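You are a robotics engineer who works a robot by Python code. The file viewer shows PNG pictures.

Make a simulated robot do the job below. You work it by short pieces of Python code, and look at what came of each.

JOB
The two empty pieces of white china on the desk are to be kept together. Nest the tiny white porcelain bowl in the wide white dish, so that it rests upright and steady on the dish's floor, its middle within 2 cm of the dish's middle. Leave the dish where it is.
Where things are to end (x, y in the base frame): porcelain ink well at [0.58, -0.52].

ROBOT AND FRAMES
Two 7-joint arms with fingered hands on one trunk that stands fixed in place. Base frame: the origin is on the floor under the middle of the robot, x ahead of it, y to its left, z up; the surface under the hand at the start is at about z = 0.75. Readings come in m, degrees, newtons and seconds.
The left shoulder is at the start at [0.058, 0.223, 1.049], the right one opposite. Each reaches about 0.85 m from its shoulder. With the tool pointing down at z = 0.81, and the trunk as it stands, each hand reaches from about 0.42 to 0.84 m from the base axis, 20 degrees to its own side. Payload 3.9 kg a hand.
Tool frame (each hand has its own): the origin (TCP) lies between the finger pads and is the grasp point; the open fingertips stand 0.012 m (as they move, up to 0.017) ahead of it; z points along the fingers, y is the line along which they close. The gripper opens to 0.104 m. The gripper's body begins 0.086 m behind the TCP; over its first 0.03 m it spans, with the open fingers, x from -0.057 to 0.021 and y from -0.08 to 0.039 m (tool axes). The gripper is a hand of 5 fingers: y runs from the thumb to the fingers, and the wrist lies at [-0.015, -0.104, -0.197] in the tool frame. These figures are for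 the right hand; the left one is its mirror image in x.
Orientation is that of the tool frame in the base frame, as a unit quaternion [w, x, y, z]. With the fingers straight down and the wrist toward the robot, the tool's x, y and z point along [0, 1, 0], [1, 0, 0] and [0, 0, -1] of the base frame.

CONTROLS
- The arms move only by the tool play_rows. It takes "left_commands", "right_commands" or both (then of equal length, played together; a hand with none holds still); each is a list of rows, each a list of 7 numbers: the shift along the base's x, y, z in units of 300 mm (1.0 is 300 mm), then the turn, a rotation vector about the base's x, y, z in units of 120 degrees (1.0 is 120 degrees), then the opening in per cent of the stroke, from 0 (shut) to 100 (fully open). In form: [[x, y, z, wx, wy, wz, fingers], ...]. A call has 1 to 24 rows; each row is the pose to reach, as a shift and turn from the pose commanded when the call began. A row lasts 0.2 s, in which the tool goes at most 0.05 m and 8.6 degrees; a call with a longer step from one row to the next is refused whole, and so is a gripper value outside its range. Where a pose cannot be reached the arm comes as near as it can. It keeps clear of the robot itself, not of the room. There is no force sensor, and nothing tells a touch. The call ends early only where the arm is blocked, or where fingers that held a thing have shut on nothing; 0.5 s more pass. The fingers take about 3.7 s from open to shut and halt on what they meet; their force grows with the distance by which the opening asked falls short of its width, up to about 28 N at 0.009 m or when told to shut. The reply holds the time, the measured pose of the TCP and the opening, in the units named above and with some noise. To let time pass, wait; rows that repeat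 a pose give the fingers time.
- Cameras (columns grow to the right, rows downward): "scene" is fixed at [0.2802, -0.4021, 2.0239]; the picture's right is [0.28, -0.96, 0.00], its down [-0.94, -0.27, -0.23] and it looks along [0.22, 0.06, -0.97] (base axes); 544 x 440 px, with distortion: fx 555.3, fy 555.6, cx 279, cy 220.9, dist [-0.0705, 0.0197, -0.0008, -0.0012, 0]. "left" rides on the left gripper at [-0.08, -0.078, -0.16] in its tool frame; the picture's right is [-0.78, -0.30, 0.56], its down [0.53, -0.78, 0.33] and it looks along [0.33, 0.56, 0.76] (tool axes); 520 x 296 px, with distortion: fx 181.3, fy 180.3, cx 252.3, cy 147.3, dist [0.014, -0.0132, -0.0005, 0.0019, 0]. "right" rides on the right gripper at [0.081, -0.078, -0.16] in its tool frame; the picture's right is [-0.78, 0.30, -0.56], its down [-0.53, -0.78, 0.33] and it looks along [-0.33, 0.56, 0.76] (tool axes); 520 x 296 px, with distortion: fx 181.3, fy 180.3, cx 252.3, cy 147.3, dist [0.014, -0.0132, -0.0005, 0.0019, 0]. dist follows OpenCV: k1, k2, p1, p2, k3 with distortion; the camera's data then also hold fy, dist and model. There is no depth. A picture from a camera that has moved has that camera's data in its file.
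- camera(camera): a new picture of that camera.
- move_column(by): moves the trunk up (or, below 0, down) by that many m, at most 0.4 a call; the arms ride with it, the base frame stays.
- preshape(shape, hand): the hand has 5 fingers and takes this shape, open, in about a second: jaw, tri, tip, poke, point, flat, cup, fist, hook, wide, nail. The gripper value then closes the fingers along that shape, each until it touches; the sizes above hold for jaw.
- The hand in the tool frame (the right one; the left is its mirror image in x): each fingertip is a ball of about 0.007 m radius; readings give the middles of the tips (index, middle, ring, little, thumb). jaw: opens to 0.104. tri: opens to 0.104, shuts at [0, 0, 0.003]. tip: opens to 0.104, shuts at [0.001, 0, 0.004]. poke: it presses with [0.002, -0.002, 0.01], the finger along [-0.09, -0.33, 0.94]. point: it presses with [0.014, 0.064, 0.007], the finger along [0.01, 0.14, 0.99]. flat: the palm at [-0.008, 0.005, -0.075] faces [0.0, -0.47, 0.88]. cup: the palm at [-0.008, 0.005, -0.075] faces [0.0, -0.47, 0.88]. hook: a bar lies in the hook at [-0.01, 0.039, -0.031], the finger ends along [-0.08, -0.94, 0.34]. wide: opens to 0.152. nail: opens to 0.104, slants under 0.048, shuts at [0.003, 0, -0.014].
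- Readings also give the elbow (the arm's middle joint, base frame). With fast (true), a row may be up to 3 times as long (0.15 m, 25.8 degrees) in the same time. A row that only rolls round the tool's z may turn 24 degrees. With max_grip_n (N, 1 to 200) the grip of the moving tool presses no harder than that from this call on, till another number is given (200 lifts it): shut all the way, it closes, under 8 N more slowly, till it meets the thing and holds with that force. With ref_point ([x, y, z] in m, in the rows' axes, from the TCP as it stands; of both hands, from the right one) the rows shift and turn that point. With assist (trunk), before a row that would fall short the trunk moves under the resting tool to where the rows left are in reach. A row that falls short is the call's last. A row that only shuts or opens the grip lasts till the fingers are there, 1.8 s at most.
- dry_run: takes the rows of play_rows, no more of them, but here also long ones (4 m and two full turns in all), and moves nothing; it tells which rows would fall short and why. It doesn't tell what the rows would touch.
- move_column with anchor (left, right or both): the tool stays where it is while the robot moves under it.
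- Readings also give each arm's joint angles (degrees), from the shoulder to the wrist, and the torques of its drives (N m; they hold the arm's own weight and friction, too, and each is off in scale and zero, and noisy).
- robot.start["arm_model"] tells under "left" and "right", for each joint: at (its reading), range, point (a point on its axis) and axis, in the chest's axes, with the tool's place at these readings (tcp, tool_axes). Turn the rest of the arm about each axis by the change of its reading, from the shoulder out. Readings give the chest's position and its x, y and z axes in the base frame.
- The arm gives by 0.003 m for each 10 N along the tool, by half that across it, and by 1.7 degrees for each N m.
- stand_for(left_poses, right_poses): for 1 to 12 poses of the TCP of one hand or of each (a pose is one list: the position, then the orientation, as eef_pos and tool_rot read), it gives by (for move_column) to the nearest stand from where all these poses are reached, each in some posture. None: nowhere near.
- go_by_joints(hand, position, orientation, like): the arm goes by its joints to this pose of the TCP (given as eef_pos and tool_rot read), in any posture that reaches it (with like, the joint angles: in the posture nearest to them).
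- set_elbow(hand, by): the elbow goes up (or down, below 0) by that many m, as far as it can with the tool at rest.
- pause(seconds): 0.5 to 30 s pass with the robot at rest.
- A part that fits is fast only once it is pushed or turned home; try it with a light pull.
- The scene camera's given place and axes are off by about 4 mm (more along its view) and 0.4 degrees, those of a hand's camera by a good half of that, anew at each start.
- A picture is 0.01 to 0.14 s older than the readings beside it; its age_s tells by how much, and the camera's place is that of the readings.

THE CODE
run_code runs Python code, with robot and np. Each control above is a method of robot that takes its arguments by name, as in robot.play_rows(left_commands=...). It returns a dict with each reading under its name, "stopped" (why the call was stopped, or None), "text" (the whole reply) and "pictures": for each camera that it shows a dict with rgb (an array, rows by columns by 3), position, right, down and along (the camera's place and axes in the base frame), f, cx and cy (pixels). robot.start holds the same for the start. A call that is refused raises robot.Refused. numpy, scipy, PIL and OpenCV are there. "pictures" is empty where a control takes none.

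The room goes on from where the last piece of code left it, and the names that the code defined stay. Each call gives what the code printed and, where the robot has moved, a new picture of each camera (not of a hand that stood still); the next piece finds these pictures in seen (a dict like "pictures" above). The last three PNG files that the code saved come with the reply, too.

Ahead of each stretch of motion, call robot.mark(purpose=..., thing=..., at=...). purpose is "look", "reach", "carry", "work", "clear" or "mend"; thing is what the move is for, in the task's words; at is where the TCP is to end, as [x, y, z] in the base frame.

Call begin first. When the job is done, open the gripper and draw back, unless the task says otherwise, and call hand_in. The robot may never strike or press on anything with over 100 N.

Request:
begin()

```text
The code runs in /workdir/runs/start0.
clock: 0.0
left_eef_pos: [0.5832, -0.0207, 0.9555]
left_tool_rot: [-0.002, 0.707, 0.707, 0.0]
left_grip_width: 0.1035
left_shape: jaw
left_fingertips: [[-0.0059, 0.0581, 0.0027], [0.0108, 0.0584, 0.0043], [0.0282, 0.0595, 0.0], [0.0425, 0.0568, -0.0187], [-0.0004, -0.0596, 0.0019]]
left_joint angles: [115.8, 13.2, -92.6, 86.0, -110.0, 81.4, -105.1]
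left_joint torques: [17.52, 0.88, 7.67, -1.86, -0.57, -0.2, 0.11]
left_elbow: [0.3702, 0.2748, 1.1392]
right_eef_pos: [0.3431, -0.4055, 0.9837]
right_tool_rot: [-0.002, 0.706, 0.708, 0.0]
right_grip_width: 0.1035
right_shape: jaw
right_fingertips: [[0.0067, 0.0568, 0.003], [-0.0109, 0.0588, 0.0041], [-0.0279, 0.0587, 0.0003], [-0.043, 0.0567, -0.0196], [-0.0004, -0.0592, 0.0024]]
right_joint angles: [0.2, 73.8, 53.9, 131.3, 85.6, -101.9, 28.3]
right_joint torques: [4.01, 11.11, 5.33, -0.33, -0.42, 0.51, -0.03]
right_elbow: [0.0607, -0.5419, 0.9723]
trunk travel left (down, up): [-0.173, 0.218]
chest position: [0.0202, -0.0013, 1.0559]
chest axes: [[0.9854, 0.0005, -0.1704], [-0.0002, 1.0, 0.002], [0.1704, -0.0019, 0.9854]]
at 0 s; pictures: scene, right, left
```

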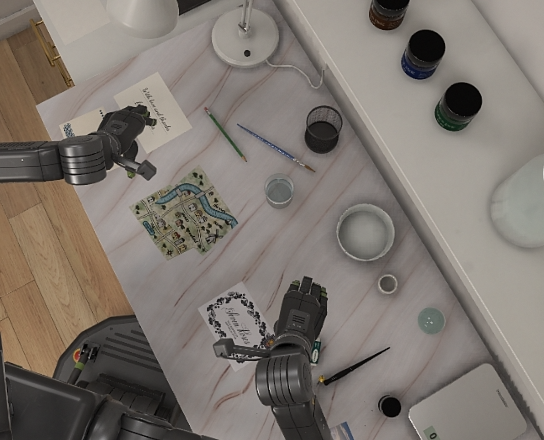

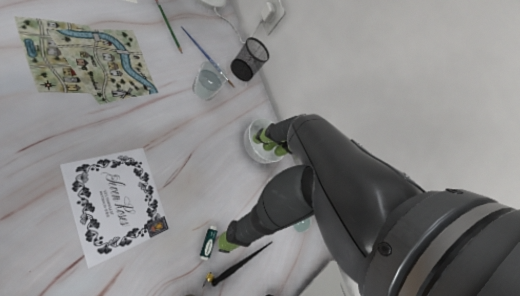

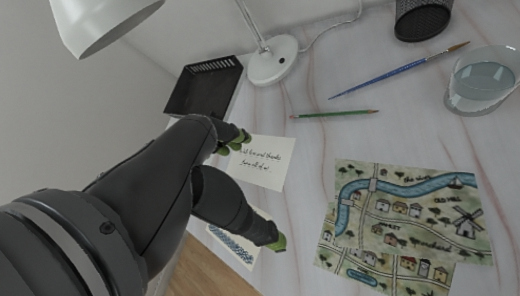

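```python
import cv2, numpy as np
from PIL import Image
S=robot.start
print(S.keys())
for k,v in S['pictures'].items():
    print(k,{a:b for a,b in v.items() if a!='rgb'})
print(S['arm_model'])
def crop(p,box,scale,name):
    im=Image.fromarray(p['rgb']).crop(box)
    im=im.resize((im.width*scale,im.height*scale),Image.BICUBIC); im.save(name)
crop(S['pictures']['scene'],(320,190,460,350),7,'a.png')
crop(S['pictures']['scene'],(0,0,544,440),2,'b.png')
crop(S['pictures']['right'],(180,80,360,296),5,'c.png')
```

```text
dict_keys(['stopped', 'text', 'clock', 'left_eef_pos', 'left_tool_rot', 'left_grip_width', 'left_shape', 'left_fingertips', 'left_joint angles', 'left_joint torques', 'left_elbow', 'right_eef_pos', 'right_tool_rot', 'right_grip_width', 'right_shape', 'right_fingertips', 'right_joint angles', 'right_joint torques', 'right_elbow', 'trunk travel left (down, up)', 'chest position', 'chest axes', 'pictures', 'arm_model'])
scene {'position': array([ 0.2802, -0.4021,  2.0239]), 'right': array([ 0.279 , -0.9603,  0.    ]), 'down': array([-0.9351, -0.2717, -0.2273]), 'along': array([ 0.2183,  0.0634, -0.9738]), 'f': 555.3, 'cx': 279.0, 'cy': 220.9, 'fy': 555.6, 'dist': array([-0.0705,  0.0197, -0.0008, -0.0012,  0.    ]), 'model': 'radial', 'age_s': 0.094}
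right {'position': array([ 0.2647, -0.3247,  1.1445]), 'right': array([ 0.2967, -0.7765,  0.5558]), 'down': array([-0.7772, -0.5345, -0.3319]), 'along': array([ 0.5549, -0.3336, -0.7621]), 'f': 181.3, 'cx': 252.3, 'cy': 147.3, 'fy': 180.3, 'dist': array([ 0.014 , -0.0132, -0.0005,  0.0019,  0.    ]), 'model': 'radial', 'age_s': 0.046}
left {'position': array([ 0.5053, -0.1017,  1.1147]), 'right': array([-0.2964, -0.7758, -0.557 ]), 'down': array([-0.7777,  0.5346, -0.3307]), 'along': array([ 0.5543,  0.3352, -0.7618]), 'f': 181.3, 'cx': 252.3, 'cy': 147.3, 'fy': 180.3, 'dist': array([ 0.014 , -0.0132, -0.0005,  0.0019,  0.    ]), 'model': 'radial', 'age_s': 0.025}
{'left': {'at': [115.76, 13.23, -92.64, 86.05, -110.04, 81.42, -105.15], 'range': [[-66.0, 170.0], [-23.0, 147.0], [-147.0, 147.0], [2.0, 144.0], [-164.0, 164.0], [-115.0, 115.0], [-172.0, 172.0]], 'point': [[0.0386, 0.1556, 0.0001], [0.0386, 0.2251, 0.0], [0.1247, 0.2477, 0.0417], [0.3302, 0.2808, 0.14], [0.375, 0.1944, 0.157], [0.4336, -0.0018, 0.1753], [0.4737, -0.0019, 0.1377]], 'axis': [[-0.0003, -1.0, 0.0019], [-0.4358, 0.0019, 0.9], [-0.8762, -0.2294, -0.4238], [0.4258, 0.043, -0.9038], [-0.2854, 0.9543, -0.0891], [0.6607, 0.2632, 0.703], [-0.7291, 0.0021, 0.6844]], 'slides': [False, False, False, False, False, False, False], 'tcp': [0.5702, -0.0174, -0.0012], 'tool_axes': [[0.0002, 1.0, -0.0029], [0.9854, 0.0003, 0.1704], [0.1704, -0.0029, -0.9854]]}, 'right': {'at': [0.19, 73.83, 53.87, 131.3, 85.64, -101.87, 28.28], 'range': [[-66.0, 170.0], [-23.0, 147.0], [-147.0, 147.0], [2.0, 144.0], [-164.0, 164.0], [-115.0, 115.0], [-172.0, 172.0]], 'point': [[0.0385, -0.1515, 0.0007], [0.0385, -0.221, 0.0009], [0.0386, -0.3154, -0.0263], [0.0505, -0.5403, -0.0742], [0.1008, -0.5125, 0.0063], [0.1912, -0.4167, 0.1641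], [0.2313, -0.4168, 0.1265]], 'axis': [[-0.0003, -1.0, 0.0019], [-1.0, 0.0003, -0.0046], [0.001, -0.961, -0.2766], [-0.8103, -0.1628, 0.5629], [0.4396, 0.4663, 0.7677], [0.3247, -0.8794, 0.3482], [0.7291, -0.0017, -0.6844]], 'slides': [False, False, False, False, False, False, False], 'tcp': [0.3277, -0.4021, -0.0125], 'tool_axes': [[-0.0006, 1.0, -0.0032], [0.9854, 0.0011, 0.1704], [0.1704, -0.003, -0.9854]]}}
at 0 s; pictures: a.png, b.png, c.png
```

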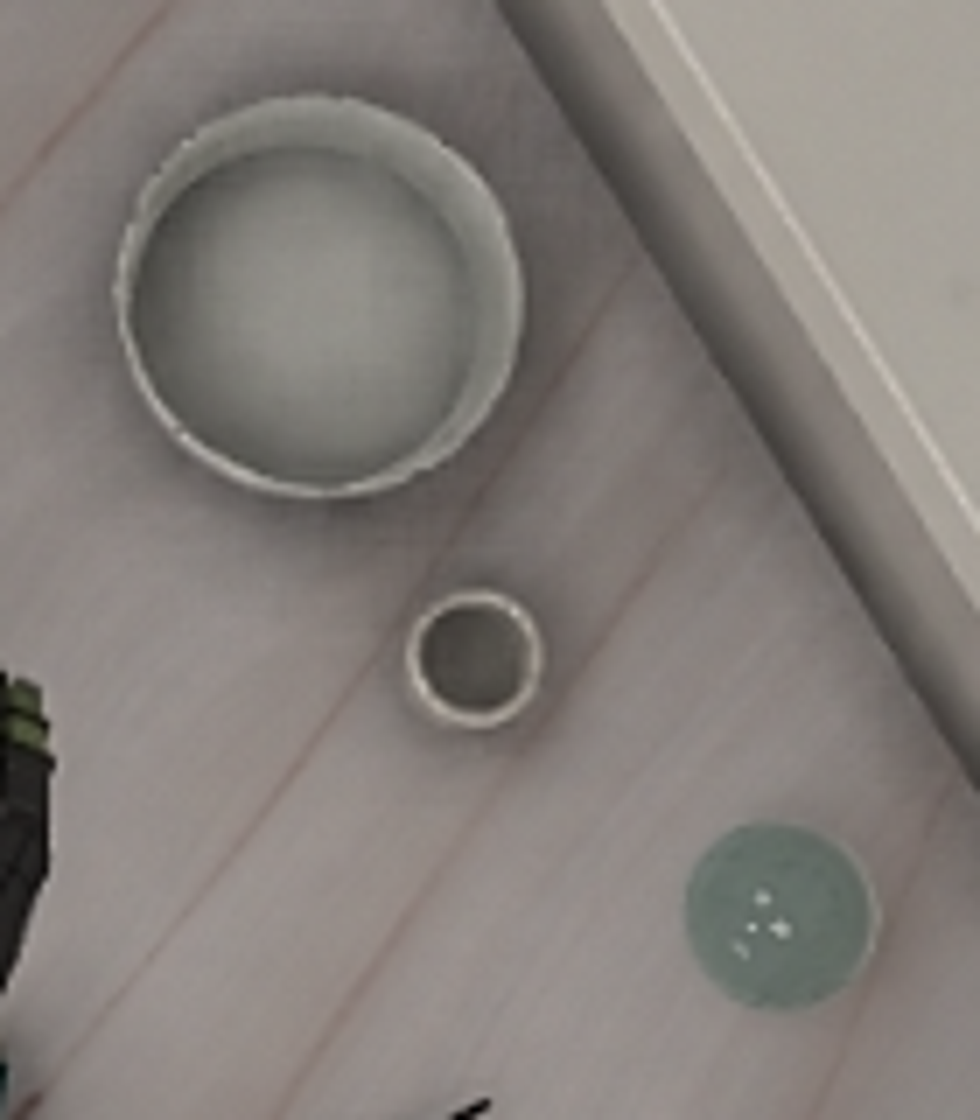

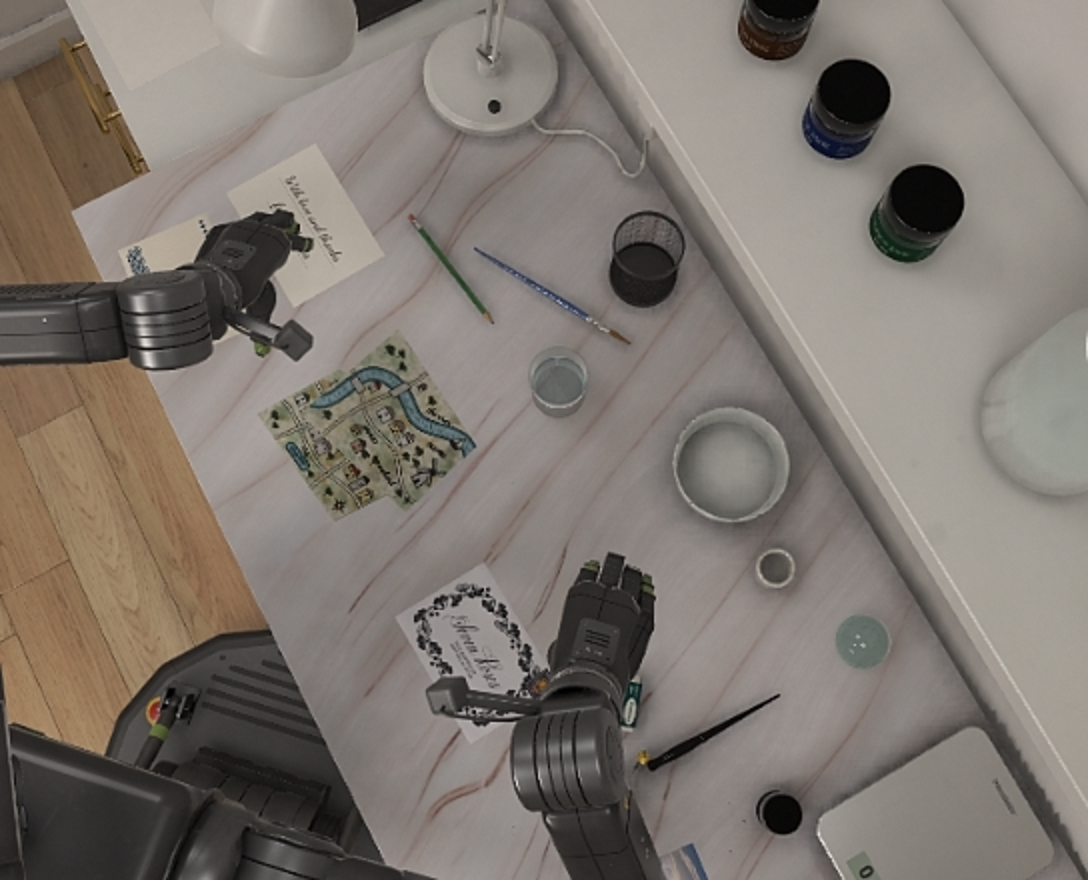

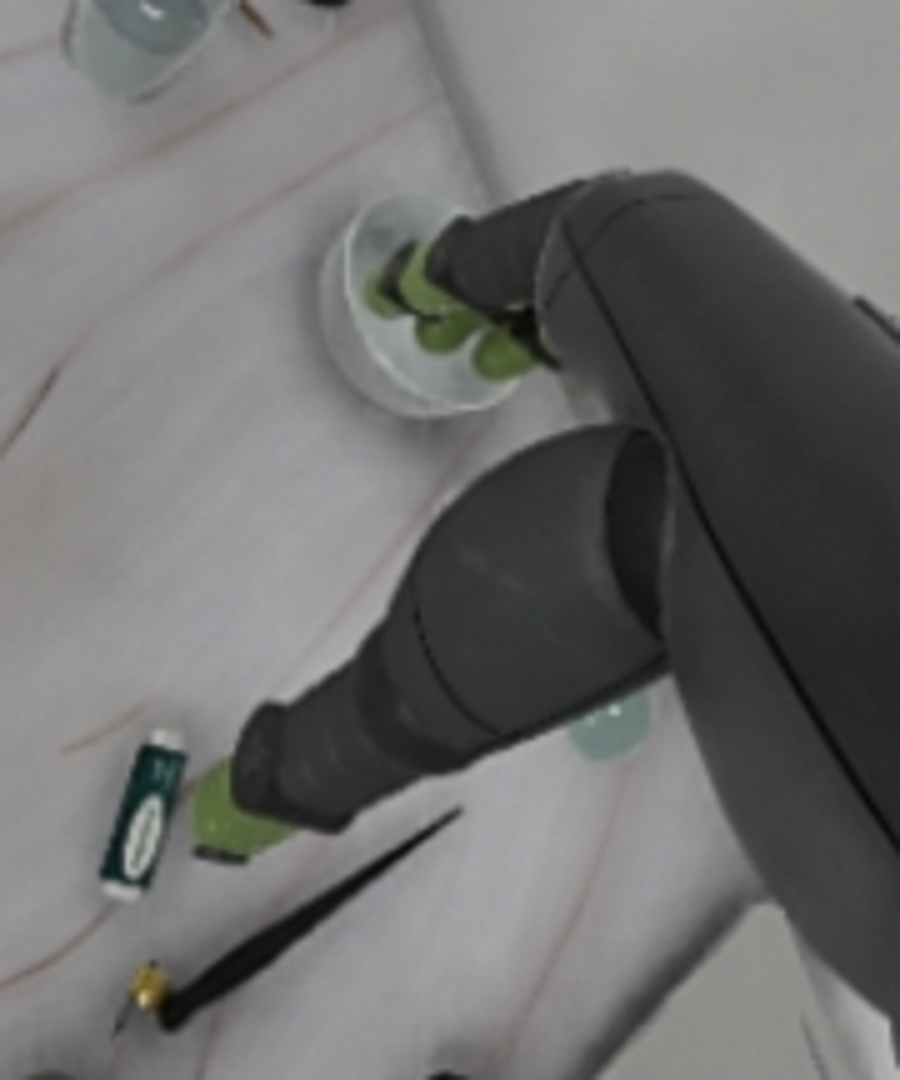

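```python
from scipy.spatial.transform import Rotation as Rot
def K(p): return np.array([[p['f'],0,p['cx']],[0,p.get('fy',p['f']),p['cy']],[0,0,1.]])
def Rc(p): return np.array([p['right'],p['down'],p['along']])
def ray(p,uv):
    n=cv2.undistortPoints(np.array(uv,float).reshape(-1,1,2),K(p),np.array(p['dist'],float)).reshape(-1,2)
    d=np.c_[n,np.ones(len(n))]@Rc(p)
    return d/np.linalg.norm(d,axis=1)[:,None]
def onz(p,uv,z):
    d=ray(p,uv); o=np.array(p['position']); return o+d*((z-o[2])/d[:,2])[:,None]
def proj(p,P):
    P=(np.array(P,float).reshape(-1,3)-p['position'])@Rc(p).T
    uv,_=cv2.projectPoints(P,np.zeros(3),np.zeros(3),K(p),np.array(p['dist'],float)); return uv.reshape(-1,2)
def tri(obs):
    A=np.zeros((3,3));b=np.zeros(3)
    for p,uv in obs:
        d=ray(p,uv)[0];M=np.eye(3)-np.outer(d,d);A+=M;b+=M@p['position']
    X=np.linalg.solve(A,b)
    return X,[np.round(proj(p,X)[0]-uv,1) for p,uv in obs]
np.set_printoptions(precision=4,suppress=True)
sc=S['pictures']['scene'];r0=S['pictures']['right'];l0=S['pictures']['left']
for z in (0.75,0.78,0.8):
    print(z,'dish',onz(sc,[[320+320/7-.5,190+295/7-.5],[320+115/7,190+295/7],[320+524/7,190+295/7]],z))
    print('bowl',onz(sc,[[320+475/7-.5,190+659/7-.5],[320+405/7,190+659/7],[320+544/7,190+659/7]],z))
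print('pen tip',tri([(sc,[389.5,347]),(r0,[180+462/5-.5,80+808/5-.5])]))
print('card corner',tri([(sc,[242.5,281]),(r0,[143,147.5])]))
print('card corner',tri([(sc,[198,308]),(r0,[59.5,164])]))
print('brush',tri([(sc,[315.5,172]),(r0,[234,87]),(l0,[470,41.5])]))
print('wall base',onz(sc,[[320+497/7,190],[460,190+790/7],[280,12],[500,365]],0.75))
for n in ['right','left']:
    crop(S['pictures'][n],(0,0,520,296),3,n+'.png')
```

```text
0.75 dish [[ 0.5974 -0.521   0.75  ]
 [ 0.5774 -0.4562  0.75  ]
 [ 0.6157 -0.5886  0.75  ]]
bowl [[ 0.4929 -0.6005  0.75  ]
 [ 0.4857 -0.5796  0.75  ]
 [ 0.4984 -0.6239  0.75  ]]
0.78 dish [[ 0.5899 -0.5182  0.78  ]
 [ 0.5704 -0.4549  0.78  ]
 [ 0.6078 -0.5842  0.78  ]]
bowl [[ 0.4879 -0.5958  0.78  ]
 [ 0.4809 -0.5754  0.78  ]
 [ 0.4933 -0.6186  0.78  ]]
0.8 dish [[ 0.585  -0.5163  0.8   ]
 [ 0.5657 -0.4541  0.8   ]
 [ 0.6026 -0.5813  0.8   ]]
bowl [[ 0.4846 -0.5927  0.8   ]
 [ 0.4777 -0.5726  0.8   ]
 [ 0.4898 -0.6152  0.8   ]]
pen tip (array([ 0.3521, -0.6416,  0.7442]), [array([0. , 1.6]), array([ 0.1, -1.6])])
card corner (array([ 0.4086, -0.2745,  0.7235]), [array([-0.5, -0.1]), array([0.6, 0.2])])
card corner (array([ 0.3158, -0.1952,  0.7379]), [array([-1.1,  1.1]), array([ 2.8, -1. ])])
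brush (array([ 0.7007, -0.3696,  0.7527]), [array([-0.6,  1.7]), array([0.8, 0.2]), array([-3.1, -0.6])])
wall base [[ 0.7135 -0.5557  0.75  ]
 [ 0.4961 -0.773   0.75  ]
 [ 1.1034 -0.1659  0.75  ]
 [ 0.3843 -0.8917  0.75  ]]
at 0 s; pictures: right.png, left.png
```

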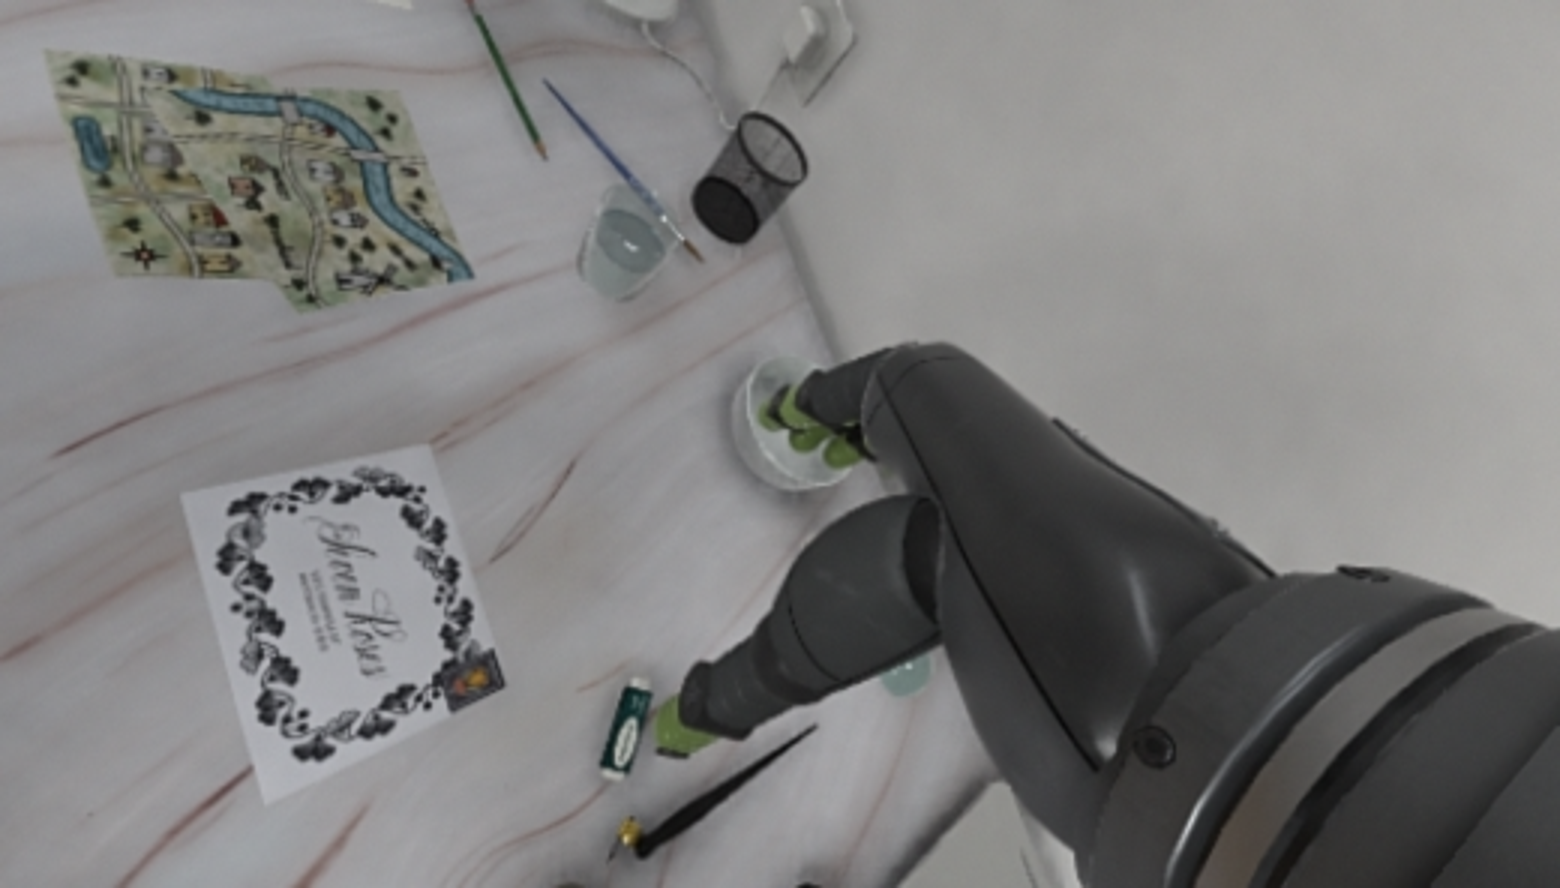

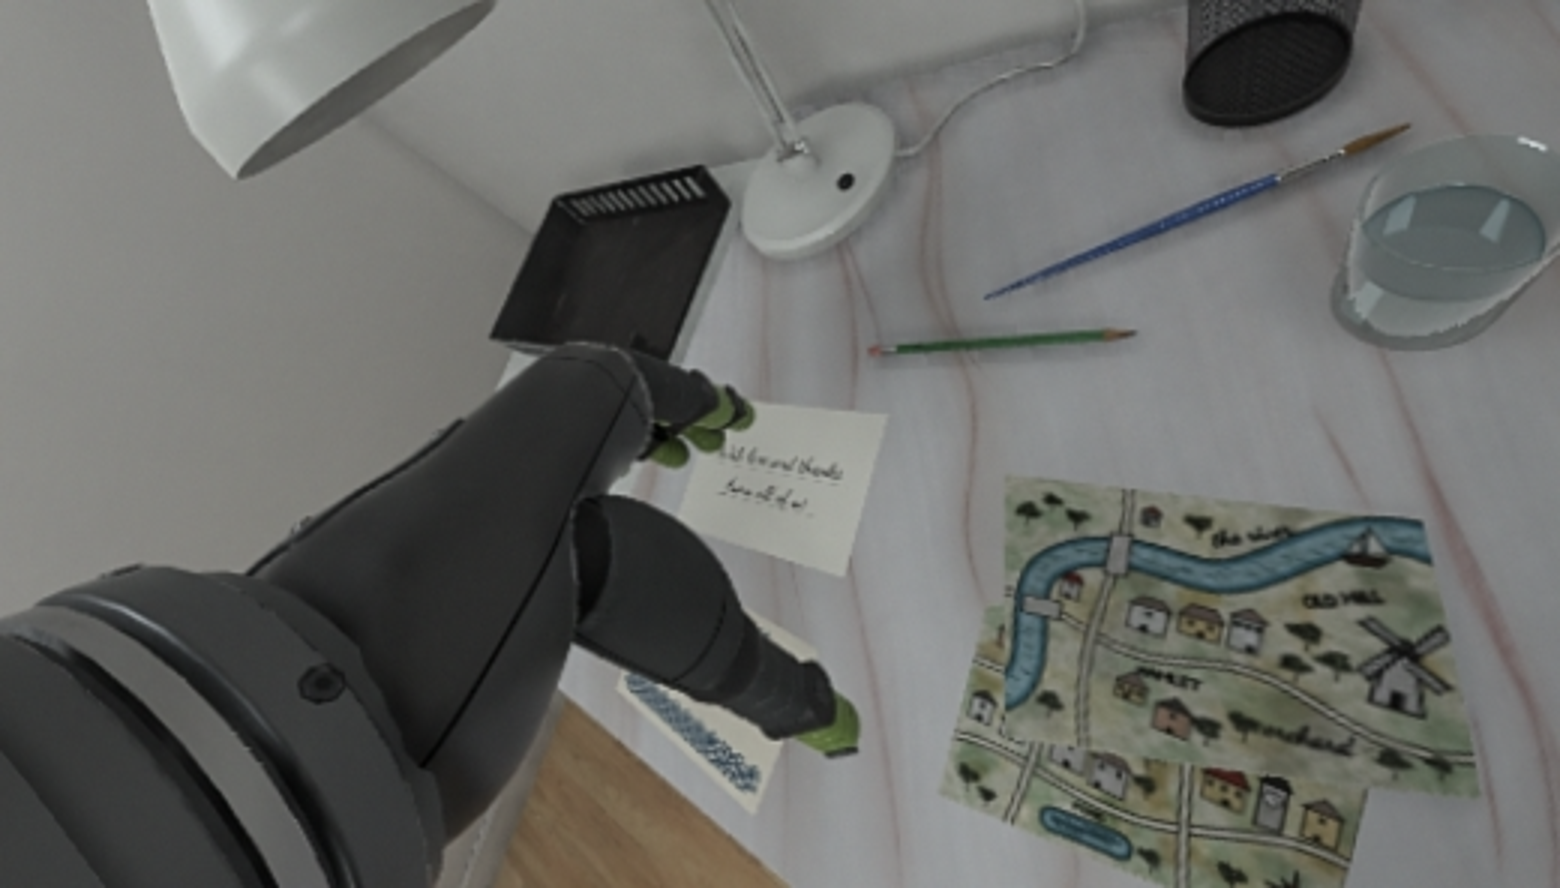

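```python
def avg(cam,n=8):
    ps=[robot.camera(camera=cam) for _ in range(n)]
    qs=[q['pictures'][cam] for q in ps]
    p=dict(qs[-1]); p['rgb']=np.clip(np.mean([q['rgb'].astype(float) for q in qs],0)+.5,0,255).astype(np.uint8)
    for k in ('position','right','down','along'): p[k]=np.mean([q[k] for q in qs],0)
    return p,ps[-1]
scA,st=avg('scene'); rA,st=avg('right'); lA,st=avg('left')
print(st['text'])
nw=np.array([1,-1,0])/2**.5
for uv in [(472,0),(543,88)]:
    d=ray(scA,uv)[0];o=scA['position'];P=o+d*(0.91-o@nw)/(d@nw);print('shelf back',P)
print('shelf front',onz(scA,[(320+655/7,190),(460,190+470/7)],P[2])@nw)
def ortho(p,z,x0,x1,y0,y1,res=0.001):
    xs=np.arange(x1,x0,-res);ys=np.arange(y1,y0,-res)
    X,Y=np.meshgrid(xs,ys,indexing='ij')
    uv=proj(p,np.c_[X.ravel(),Y.ravel(),np.full(X.size,z)]).astype(np.float32).reshape(*X.shape,2)
    return cv2.remap(p['rgb'],uv[...,0],uv[...,1],cv2.INTER_CUBIC)
a=[ortho(p,0.75,0.15,0.85,-0.75,-0.05,0.0012) for p in (scA,rA,lA)]
Image.fromarray(np.hstack(a)).save('a.png')
crop(scA,(325,195,415,305),10,'b.png')
crop(rA,(230,105,310,180),12,'c.png')
```

```text
taken
shelf back [ 0.7678 -0.5192  1.4062]
shelf back [ 0.6633 -0.6237  1.4192]
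shelf front [0.7022 0.7068]
at 0 s; pictures: a.png, b.png, c.png
```

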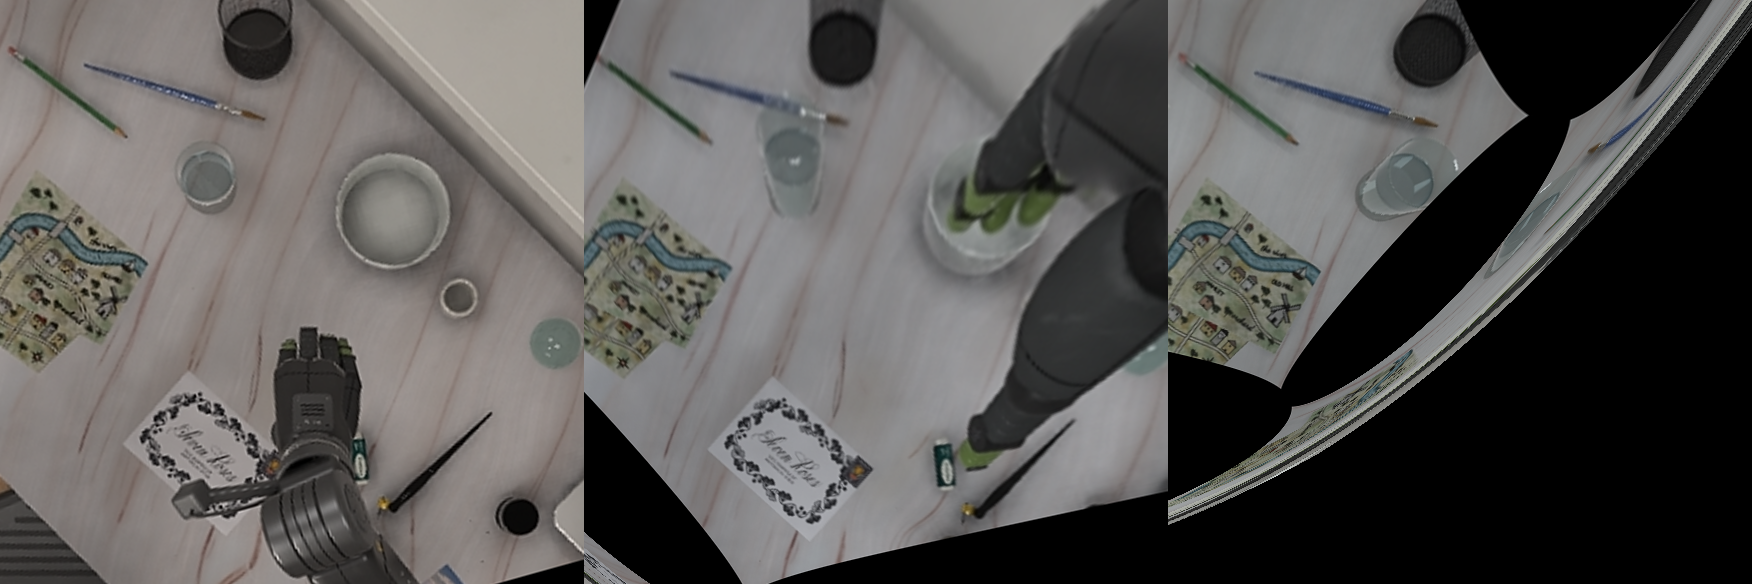

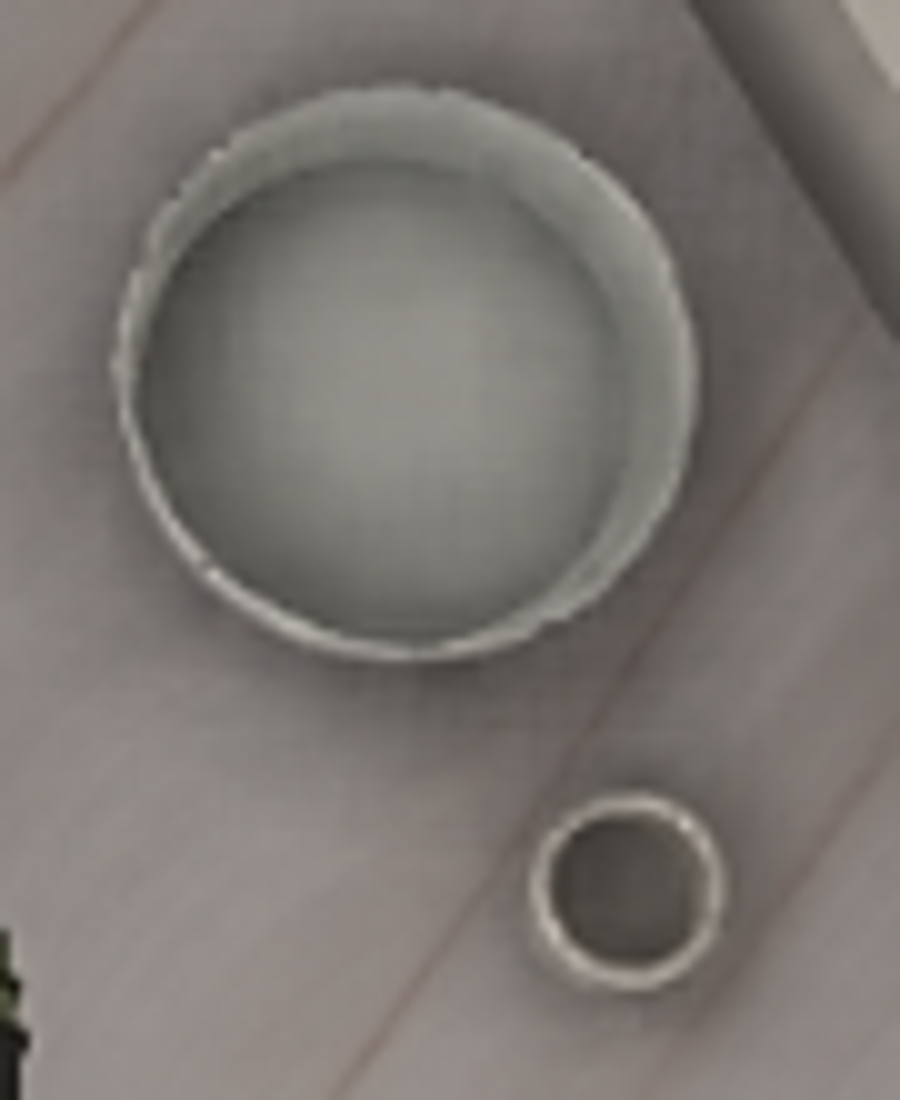

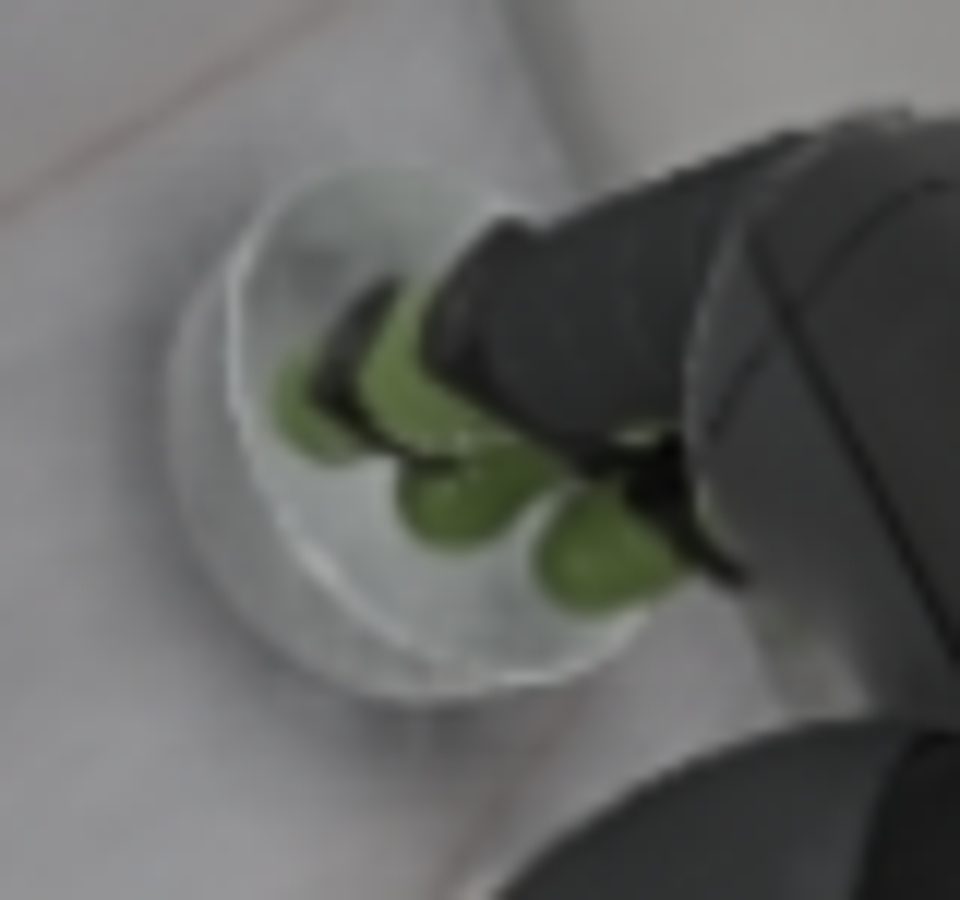

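```python
g=[cv2.cvtColor(x,cv2.COLOR_RGB2GRAY).astype(np.float32) for x in a]
def shift(A,B,box,m=14):
    x0,y0,x1,y1=box
    r=cv2.matchTemplate(B[y0-m:y1+m,x0-m:x1+m],A[y0:y1,x0:x1],cv2.TM_CCOEFF_NORMED)
    r2=cv2.resize(r,None,fx=10,fy=10,interpolation=cv2.INTER_CUBIC)
    _,v,_,l=cv2.minMaxLoc(r2); return round(v,2),-((l[1]+.5)/10-.5-m)*1.2,-((l[0]+.5)/10-.5-m)*1.2
print('map r',shift(g[0],g[1],(20,200,140,340)),'map l',shift(g[0],g[2],(20,200,130,320)))
print('card',shift(g[0],g[1],(125,375,240,465)),'pen',shift(g[0],g[1],(420,425,490,490)))
def rows(dp,rv,g0,g1,n):
    t=np.arange(1,n+1)/n; s=(1-np.cos(np.pi*t))/2
    return [[*(np.array(dp)*k/0.3),*(np.array(rv)*k/120),float(g0+(g1-g0)*k)] for k in s]
p0=np.array(S['right_eef_pos'])
for yaw in (-30,-45):
    R=[[*((np.array(p)-p0)/0.3),0,0,yaw/120,65] for p in ([0.478,-0.592,0.85],[0.48,-0.594,0.77],[0.48,-0.594,0.84],[0.578,-0.516,0.84],[0.578,-0.516,0.775],[0.578,-0.516,0.87])]
    print(robot.dry_run(right_commands=R)['text'])
```

```text
map r (0.92, -7.739999999999998, -1.739999999999999) map l (0.95, -8.46, -3.060000000000001)
card (0.97, -6.7799999999999985, -0.3) pen (0.81, -17.220000000000002, 9.18)
every row is in reach
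right fingertips at the last pose, as now bent (base frame): [[0.63, -0.539, 0.869], [0.622, -0.554, 0.868], [0.614, -0.569, 0.872], [0.604, -0.581, 0.891], [0.525, -0.486, 0.87]]
every row is in reach
right fingertips at the last pose, as now bent (base frame): [[0.622, -0.552, 0.869], [0.61, -0.565, 0.868], [0.598, -0.577, 0.872], [0.586, -0.586, 0.891], [0.535, -0.474, 0.87]]
at 0 s; pictures: scene
```

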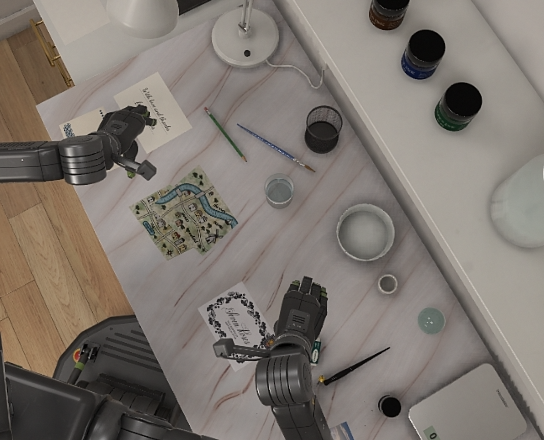

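```python
robot.mark(purpose="reach",thing="tiny white porcelain bowl",at=[0.480,-0.595,0.77])
r=robot.preshape(shape='tri',hand='right'); print(r['text'])
cmd=np.array([0.477,-0.591,0.845])
r=robot.play_rows(right_commands=rows(cmd-p0,[0,0,-40],100,72,11)); print(r['text'])
```

```text
clock: 0.9
left_eef_pos: [0.5831, -0.0212, 0.9554]
left_tool_rot: [-0.002, 0.707, 0.707, 0.0]
left_grip_width: 0.1035
left_shape: jaw
left_fingertips: [[-0.0059, 0.0581, 0.0027], [0.0108, 0.0584, 0.0043], [0.0282, 0.0595, 0.0], [0.0425, 0.0568, -0.0187], [-0.0004, -0.0596, 0.0019]]
left_joint angles: [115.8, 13.2, -92.7, 86.0, -110.0, 81.5, -105.2]
left_joint torques: [17.54, 0.87, 7.51, -1.85, -0.56, -0.2, 0.13]
left_elbow: [0.3713, 0.2778, 1.1373]
right_eef_pos: [0.3428, -0.406, 0.9834]
right_tool_rot: [-0.002, 0.706, 0.708, 0.0]
right_grip_width: 0.1022
right_shape: tri
right_fingertips: [[0.009, 0.0586, 0.003], [-0.0092, 0.0587, 0.0043], [-0.0251, -0.0066, -0.0501], [-0.036, -0.0092, -0.0564], [-0.0004, -0.0592, 0.0024]]
right_joint angles: [0.2, 73.7, 53.9, 131.3, 85.6, -101.9, 28.2]
right_joint torques: [3.72, 11.37, 5.14, -0.35, -0.44, 0.51, 0.03]
right_elbow: [0.0551, -0.5407, 0.9722]
trunk travel left (down, up): [-0.173, 0.218]
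chest position: [0.0202, -0.0014, 1.0559]
chest axes: [[0.9854, 0.0003, -0.1704], [0.0, 1.0, 0.002], [0.1704, -0.002, 0.9854]]
clock: 4.4
left_eef_pos: [0.583, -0.021, 0.9554]
left_tool_rot: [-0.002, 0.707, 0.707, 0.0]
left_grip_width: 0.1035
left_shape: jaw
left_fingertips: [[-0.0059, 0.0581, 0.0027], [0.0108, 0.0584, 0.0043], [0.0282, 0.0595, 0.0], [0.0425, 0.0568, -0.0187], [-0.0004, -0.0596, 0.0019]]
left_joint angles: [115.9, 13.3, -92.6, 86.2, -110.0, 81.6, -105.1]
left_joint torques: [17.91, 0.72, 7.69, -1.78, -0.58, -0.19, 0.1]
left_elbow: [0.3682, 0.2816, 1.1389]
right_eef_pos: [0.4753, -0.5904, 0.8469]
right_tool_rot: [0.001, 0.906, 0.422, 0.002]
right_grip_width: 0.0756
right_shape: tri
right_fingertips: [[0.0087, 0.0448, 0.0037], [-0.0091, 0.0441, 0.004], [-0.0251, -0.0078, -0.0553], [-0.0357, -0.0079, -0.0619], [-0.0001, -0.0459, 0.0028]]
right_joint angles: [-11.0, 91.0, 19.5, 96.9, 61.2, -64.5, 54.5]
right_joint torques: [7.55, 13.85, 8.9, 0.42, -0.68, 0.27, -0.05]
right_elbow: [0.0826, -0.5506, 1.0523]
right joints allow a turn about the tool's z of: [130.0, -110.0]
trunk travel left (down, up): [-0.173, 0.218]
chest position: [0.0208, -0.0032, 1.0532]
chest axes: [[0.9852, 0.0004, -0.1715], [0.0, 1.0, 0.0024], [0.1715, -0.0023, 0.9852]]
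at 4 s; pictures: scene, right
```

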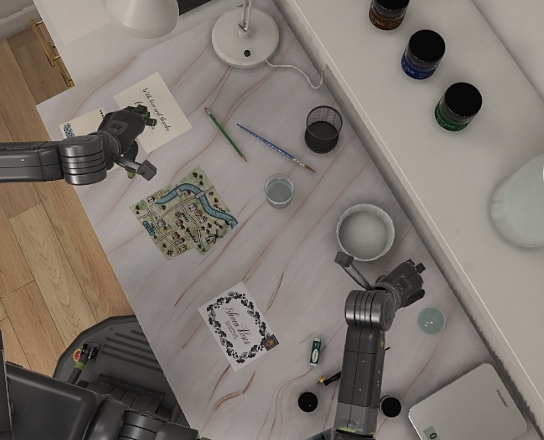

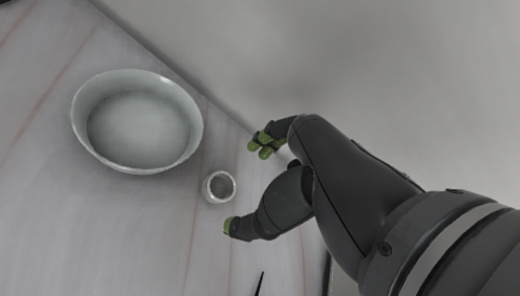

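```python
rB,st=avg('right',10); scB,_=avg('scene',6)
print(rB['position'],{k:v for k,v in st.items() if k!='pictures'})
crop(rB,(190,155,255,220),14,'a.png')
crop(rB,(60,55,220,190),7,'b.png')
a=[ortho(p,0.75,0.28,0.78,-0.78,-0.28,0.001) for p in (scA,rB,rA)]
Image.fromarray(np.hstack(a)).save('c.png')
```

```text
[ 0.4666 -0.4798  1.0061] {'stopped': None, 'text': 'taken', 'taken': ''}
at 4 s; pictures: a.png, b.png, c.png
```

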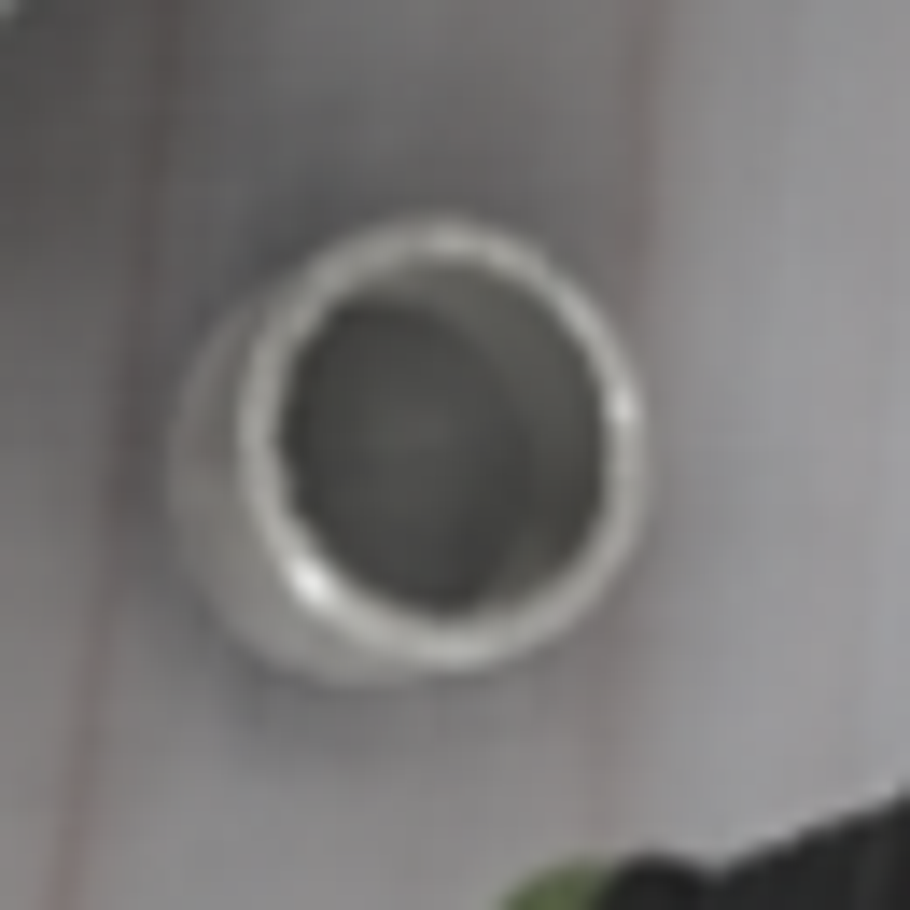

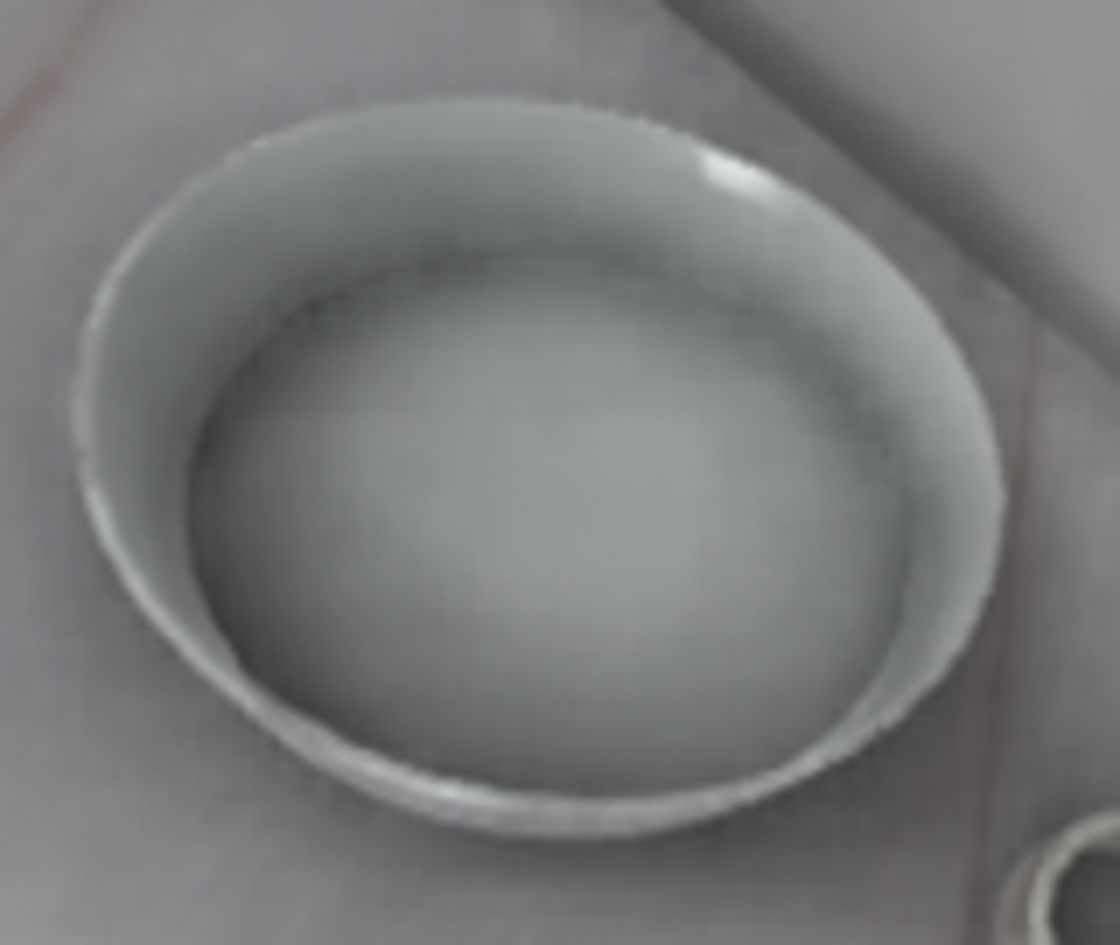

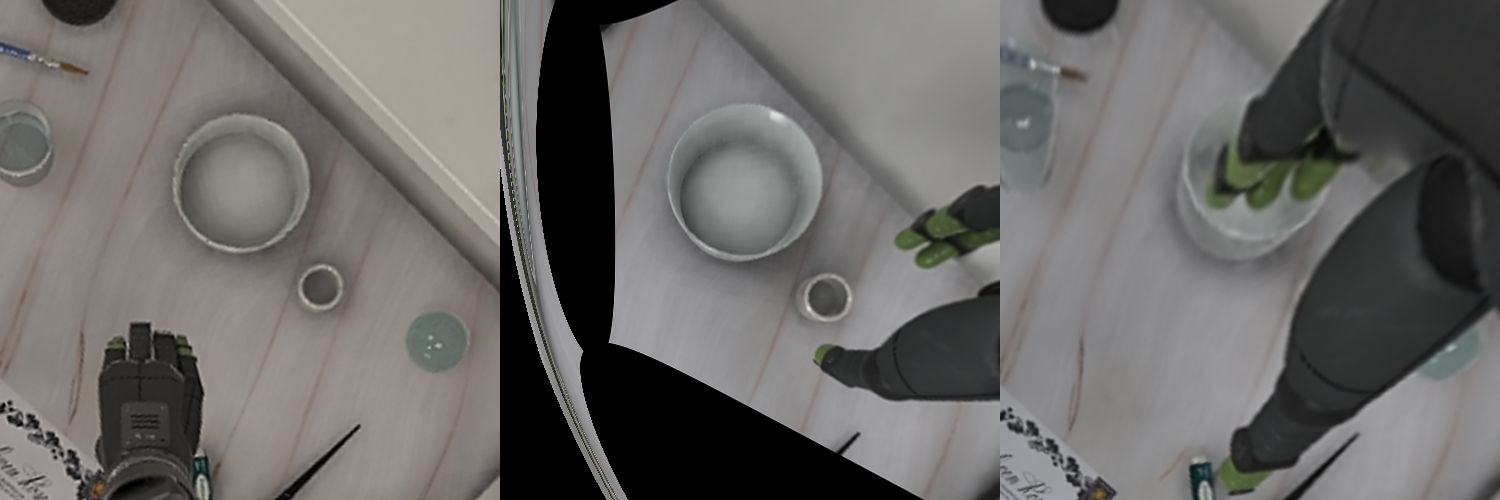

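```python
from scipy.optimize import least_squares
def px(l,o,s): return np.array(l,float)/s+np.array(o)-.5
b_r=px([(440,215),(643,440),(450,672),(240,430),(300,272),(580,285),(590,605),(300,605)],(190,155),14)
b_b=px([(168,470),(200,355),(200,590),(280,665),(360,688)],(190,155),14)
b_f=px([(370,302),(470,340),(530,450),(510,560)],(190,155),14)
d_r=px([(480,96),(250,147),(110,270),(72,410),(130,595),(1005,500),(940,315),(780,175),(640,118),(940,680),(800,780)],(60,55),7)
d_f=px([(188,500),(230,380),(330,295),(520,252),(700,285),(850,400),(910,540),(880,680),(235,660)],(60,55),7)
b_s=px([(628,790),(725,888),(630,990),(530,888)],(325,195),10)
d_s=px([(400,86),(698,370),(410,662),(113,370)],(325,195),10)
d_a=px([(226,350),(250,230),(380,168),(500,195),(316,579),(418,655),(520,686),(620,634)],(230,105),12)
d_ab=px([(165,400),(200,550),(300,670),(420,703)],(230,105),12)
def circ(P):
    A=np.c_[2*P[:,:2],np.ones(len(P))];s=np.linalg.lstsq(A,(P[:,:2]**2).sum(1),rcond=None)[0];return np.array([s[0],s[1],np.sqrt(s[2]+s[0]**2+s[1]**2)])
for z in (0.765,0.77,0.775,0.78,0.785): print(z,'bowl',circ(onz(rB,b_r,z)),circ(onz(scA,b_s,z)))
for z in (0.745,0.75,0.755): print(z,'base',circ(onz(rB,b_b,z)),circ(onz(rB,b_f,z+.004)),'dish base',circ(onz(rA,d_ab,z)))
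for z in (0.78,0.785,0.79,0.795,0.8): print(z,'dish',circ(onz(rB,d_r,z)),circ(onz(scA,d_s,z)),circ(onz(rA,d_a,z)))
for z in (0.75,0.755,0.76,0.765): print(z,'floor',circ(onz(rB,d_f,z)))
for z in (0.74,0.745,0.75,0.755):
    a=[ortho(p,z,0.28,0.78,-0.78,-0.28,0.001) for p in (scA,rB,rA)]
    gg=[]
    for x in a:
        x=x.astype(np.float32); e=(x[...,0]-x[...,1])/(x.sum(2)+1); gg.append(cv2.GaussianBlur(e,(0,0),1.5)-cv2.GaussianBlur(e,(0,0),8))
    for name,box in (('vein under dish',(235,290,285,390)),('vein right',(335,190,375,255)),('left',(125,50,180,190)),('front',(200,260,270,320))):
        x0,y0,x1,y1=box;o=[]
        for j in (1,2):
            rr=cv2.matchTemplate(gg[j][y0+7:y1+7,x0-10:x1+10],gg[0][y0:y1,x0:x1],cv2.TM_CCOEFF_NORMED)[0];o.append((10-int(rr.argmax()),round(float(rr.max()),2)))
        print(z,name,o)
q=r['right_tool_rot'];Rt=Rot.from_quat([*q[1:],q[0]]).as_matrix()
tips=np.array(r['right_fingertips'])@Rt.T+r['right_eef_pos']
def over(p,box,s,sets,name):
    im=np.array(Image.fromarray(p['rgb']).crop(box).resize(((box[2]-box[0])*s,(box[3]-box[1])*s),Image.BICUBIC))
    for P,c in sets:
        for u in (proj(p,P)+.5-box[:2])*s: cv2.circle(im,(int(u[0]),int(u[1])),2,c,-1)
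    Image.fromarray(im).save(name)
over(rB,(190,110,330,250),7,[(tips,(255,0,0))],'a.png')
```

```text
0.765 bowl [ 0.482 -0.6    0.023] [ 0.4907 -0.5978  0.0226]
0.77 bowl [ 0.4817 -0.5975  0.0225] [ 0.4899 -0.5971  0.0225]
0.775 bowl [ 0.4813 -0.595   0.022 ] [ 0.4891 -0.5963  0.0224]
0.78 bowl [ 0.481  -0.5925  0.0215] [ 0.4882 -0.5955  0.0223]
0.785 bowl [ 0.4807 -0.59    0.021 ] [ 0.4874 -0.5947  0.0222]
0.745 base [ 0.4818 -0.6002  0.0229] [ 0.4816 -0.5991  0.018 ] dish base [ 0.583  -0.5204  0.0602]
0.75 base [ 0.4815 -0.5979  0.0224] [ 0.4813 -0.5968  0.0176] dish base [ 0.579  -0.5179  0.0594]
0.755 base [ 0.4812 -0.5956  0.022 ] [ 0.481  -0.5945  0.0173] dish base [ 0.575  -0.5155  0.0587]
0.78 dish [ 0.5838 -0.5193  0.0687] [ 0.59   -0.5179  0.0675] [ 0.5861 -0.5206  0.0671]
0.785 dish [ 0.5812 -0.5184  0.0672] [ 0.5888 -0.5175  0.0672] [ 0.5817 -0.5179  0.0662]
0.79 dish [ 0.5786 -0.5175  0.0657] [ 0.5876 -0.517   0.0669] [ 0.5773 -0.5152  0.0653]
0.795 dish [ 0.576  -0.5166  0.0641] [ 0.5863 -0.5165  0.0667] [ 0.5729 -0.5125  0.0643]
0.8 dish [ 0.5734 -0.5158  0.0626] [ 0.5851 -0.5161  0.0664] [ 0.5685 -0.5098  0.0634]
0.75 floor [ 0.5809 -0.5186  0.059 ]
0.755 floor [ 0.5787 -0.5178  0.0578]
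0.76 floor [ 0.5764 -0.5171  0.0567]
0.765 floor [ 0.5742 -0.5163  0.0555]
0.74 vein under dish [(-3, 0.93), (-2, 0.82)]
0.74 vein right [(-3, 0.83), (-7, 0.07)]
0.74 left [(1, 0.87), (0, 0.85)]
0.74 front [(0, 0.42), (-2, 0.4)]
0.745 vein under dish [(-1, 0.93), (0, 0.8)]
0.745 vein right [(-1, 0.83), (-4, 0.09)]
0.745 left [(-1, 0.86), (0, 0.84)]
0.745 front [(0, 0.39), (0, 0.42)]
0.75 vein under dish [(0, 0.94), (1, 0.79)]
0.75 vein right [(1, 0.84), (-2, 0.09)]
0.75 left [(-3, 0.84), (-1, 0.83)]
0.75 front [(1, 0.41), (2, 0.4)]
0.755 vein under dish [(1, 0.93), (3, 0.77)]
0.755 vein right [(3, 0.83), (0, 0.06)]
0.755 left [(-5, 0.83), (-1, 0.81)]
0.755 front [(0, 0.46), (3, 0.3)]
at 4 s; pictures: a.png
```

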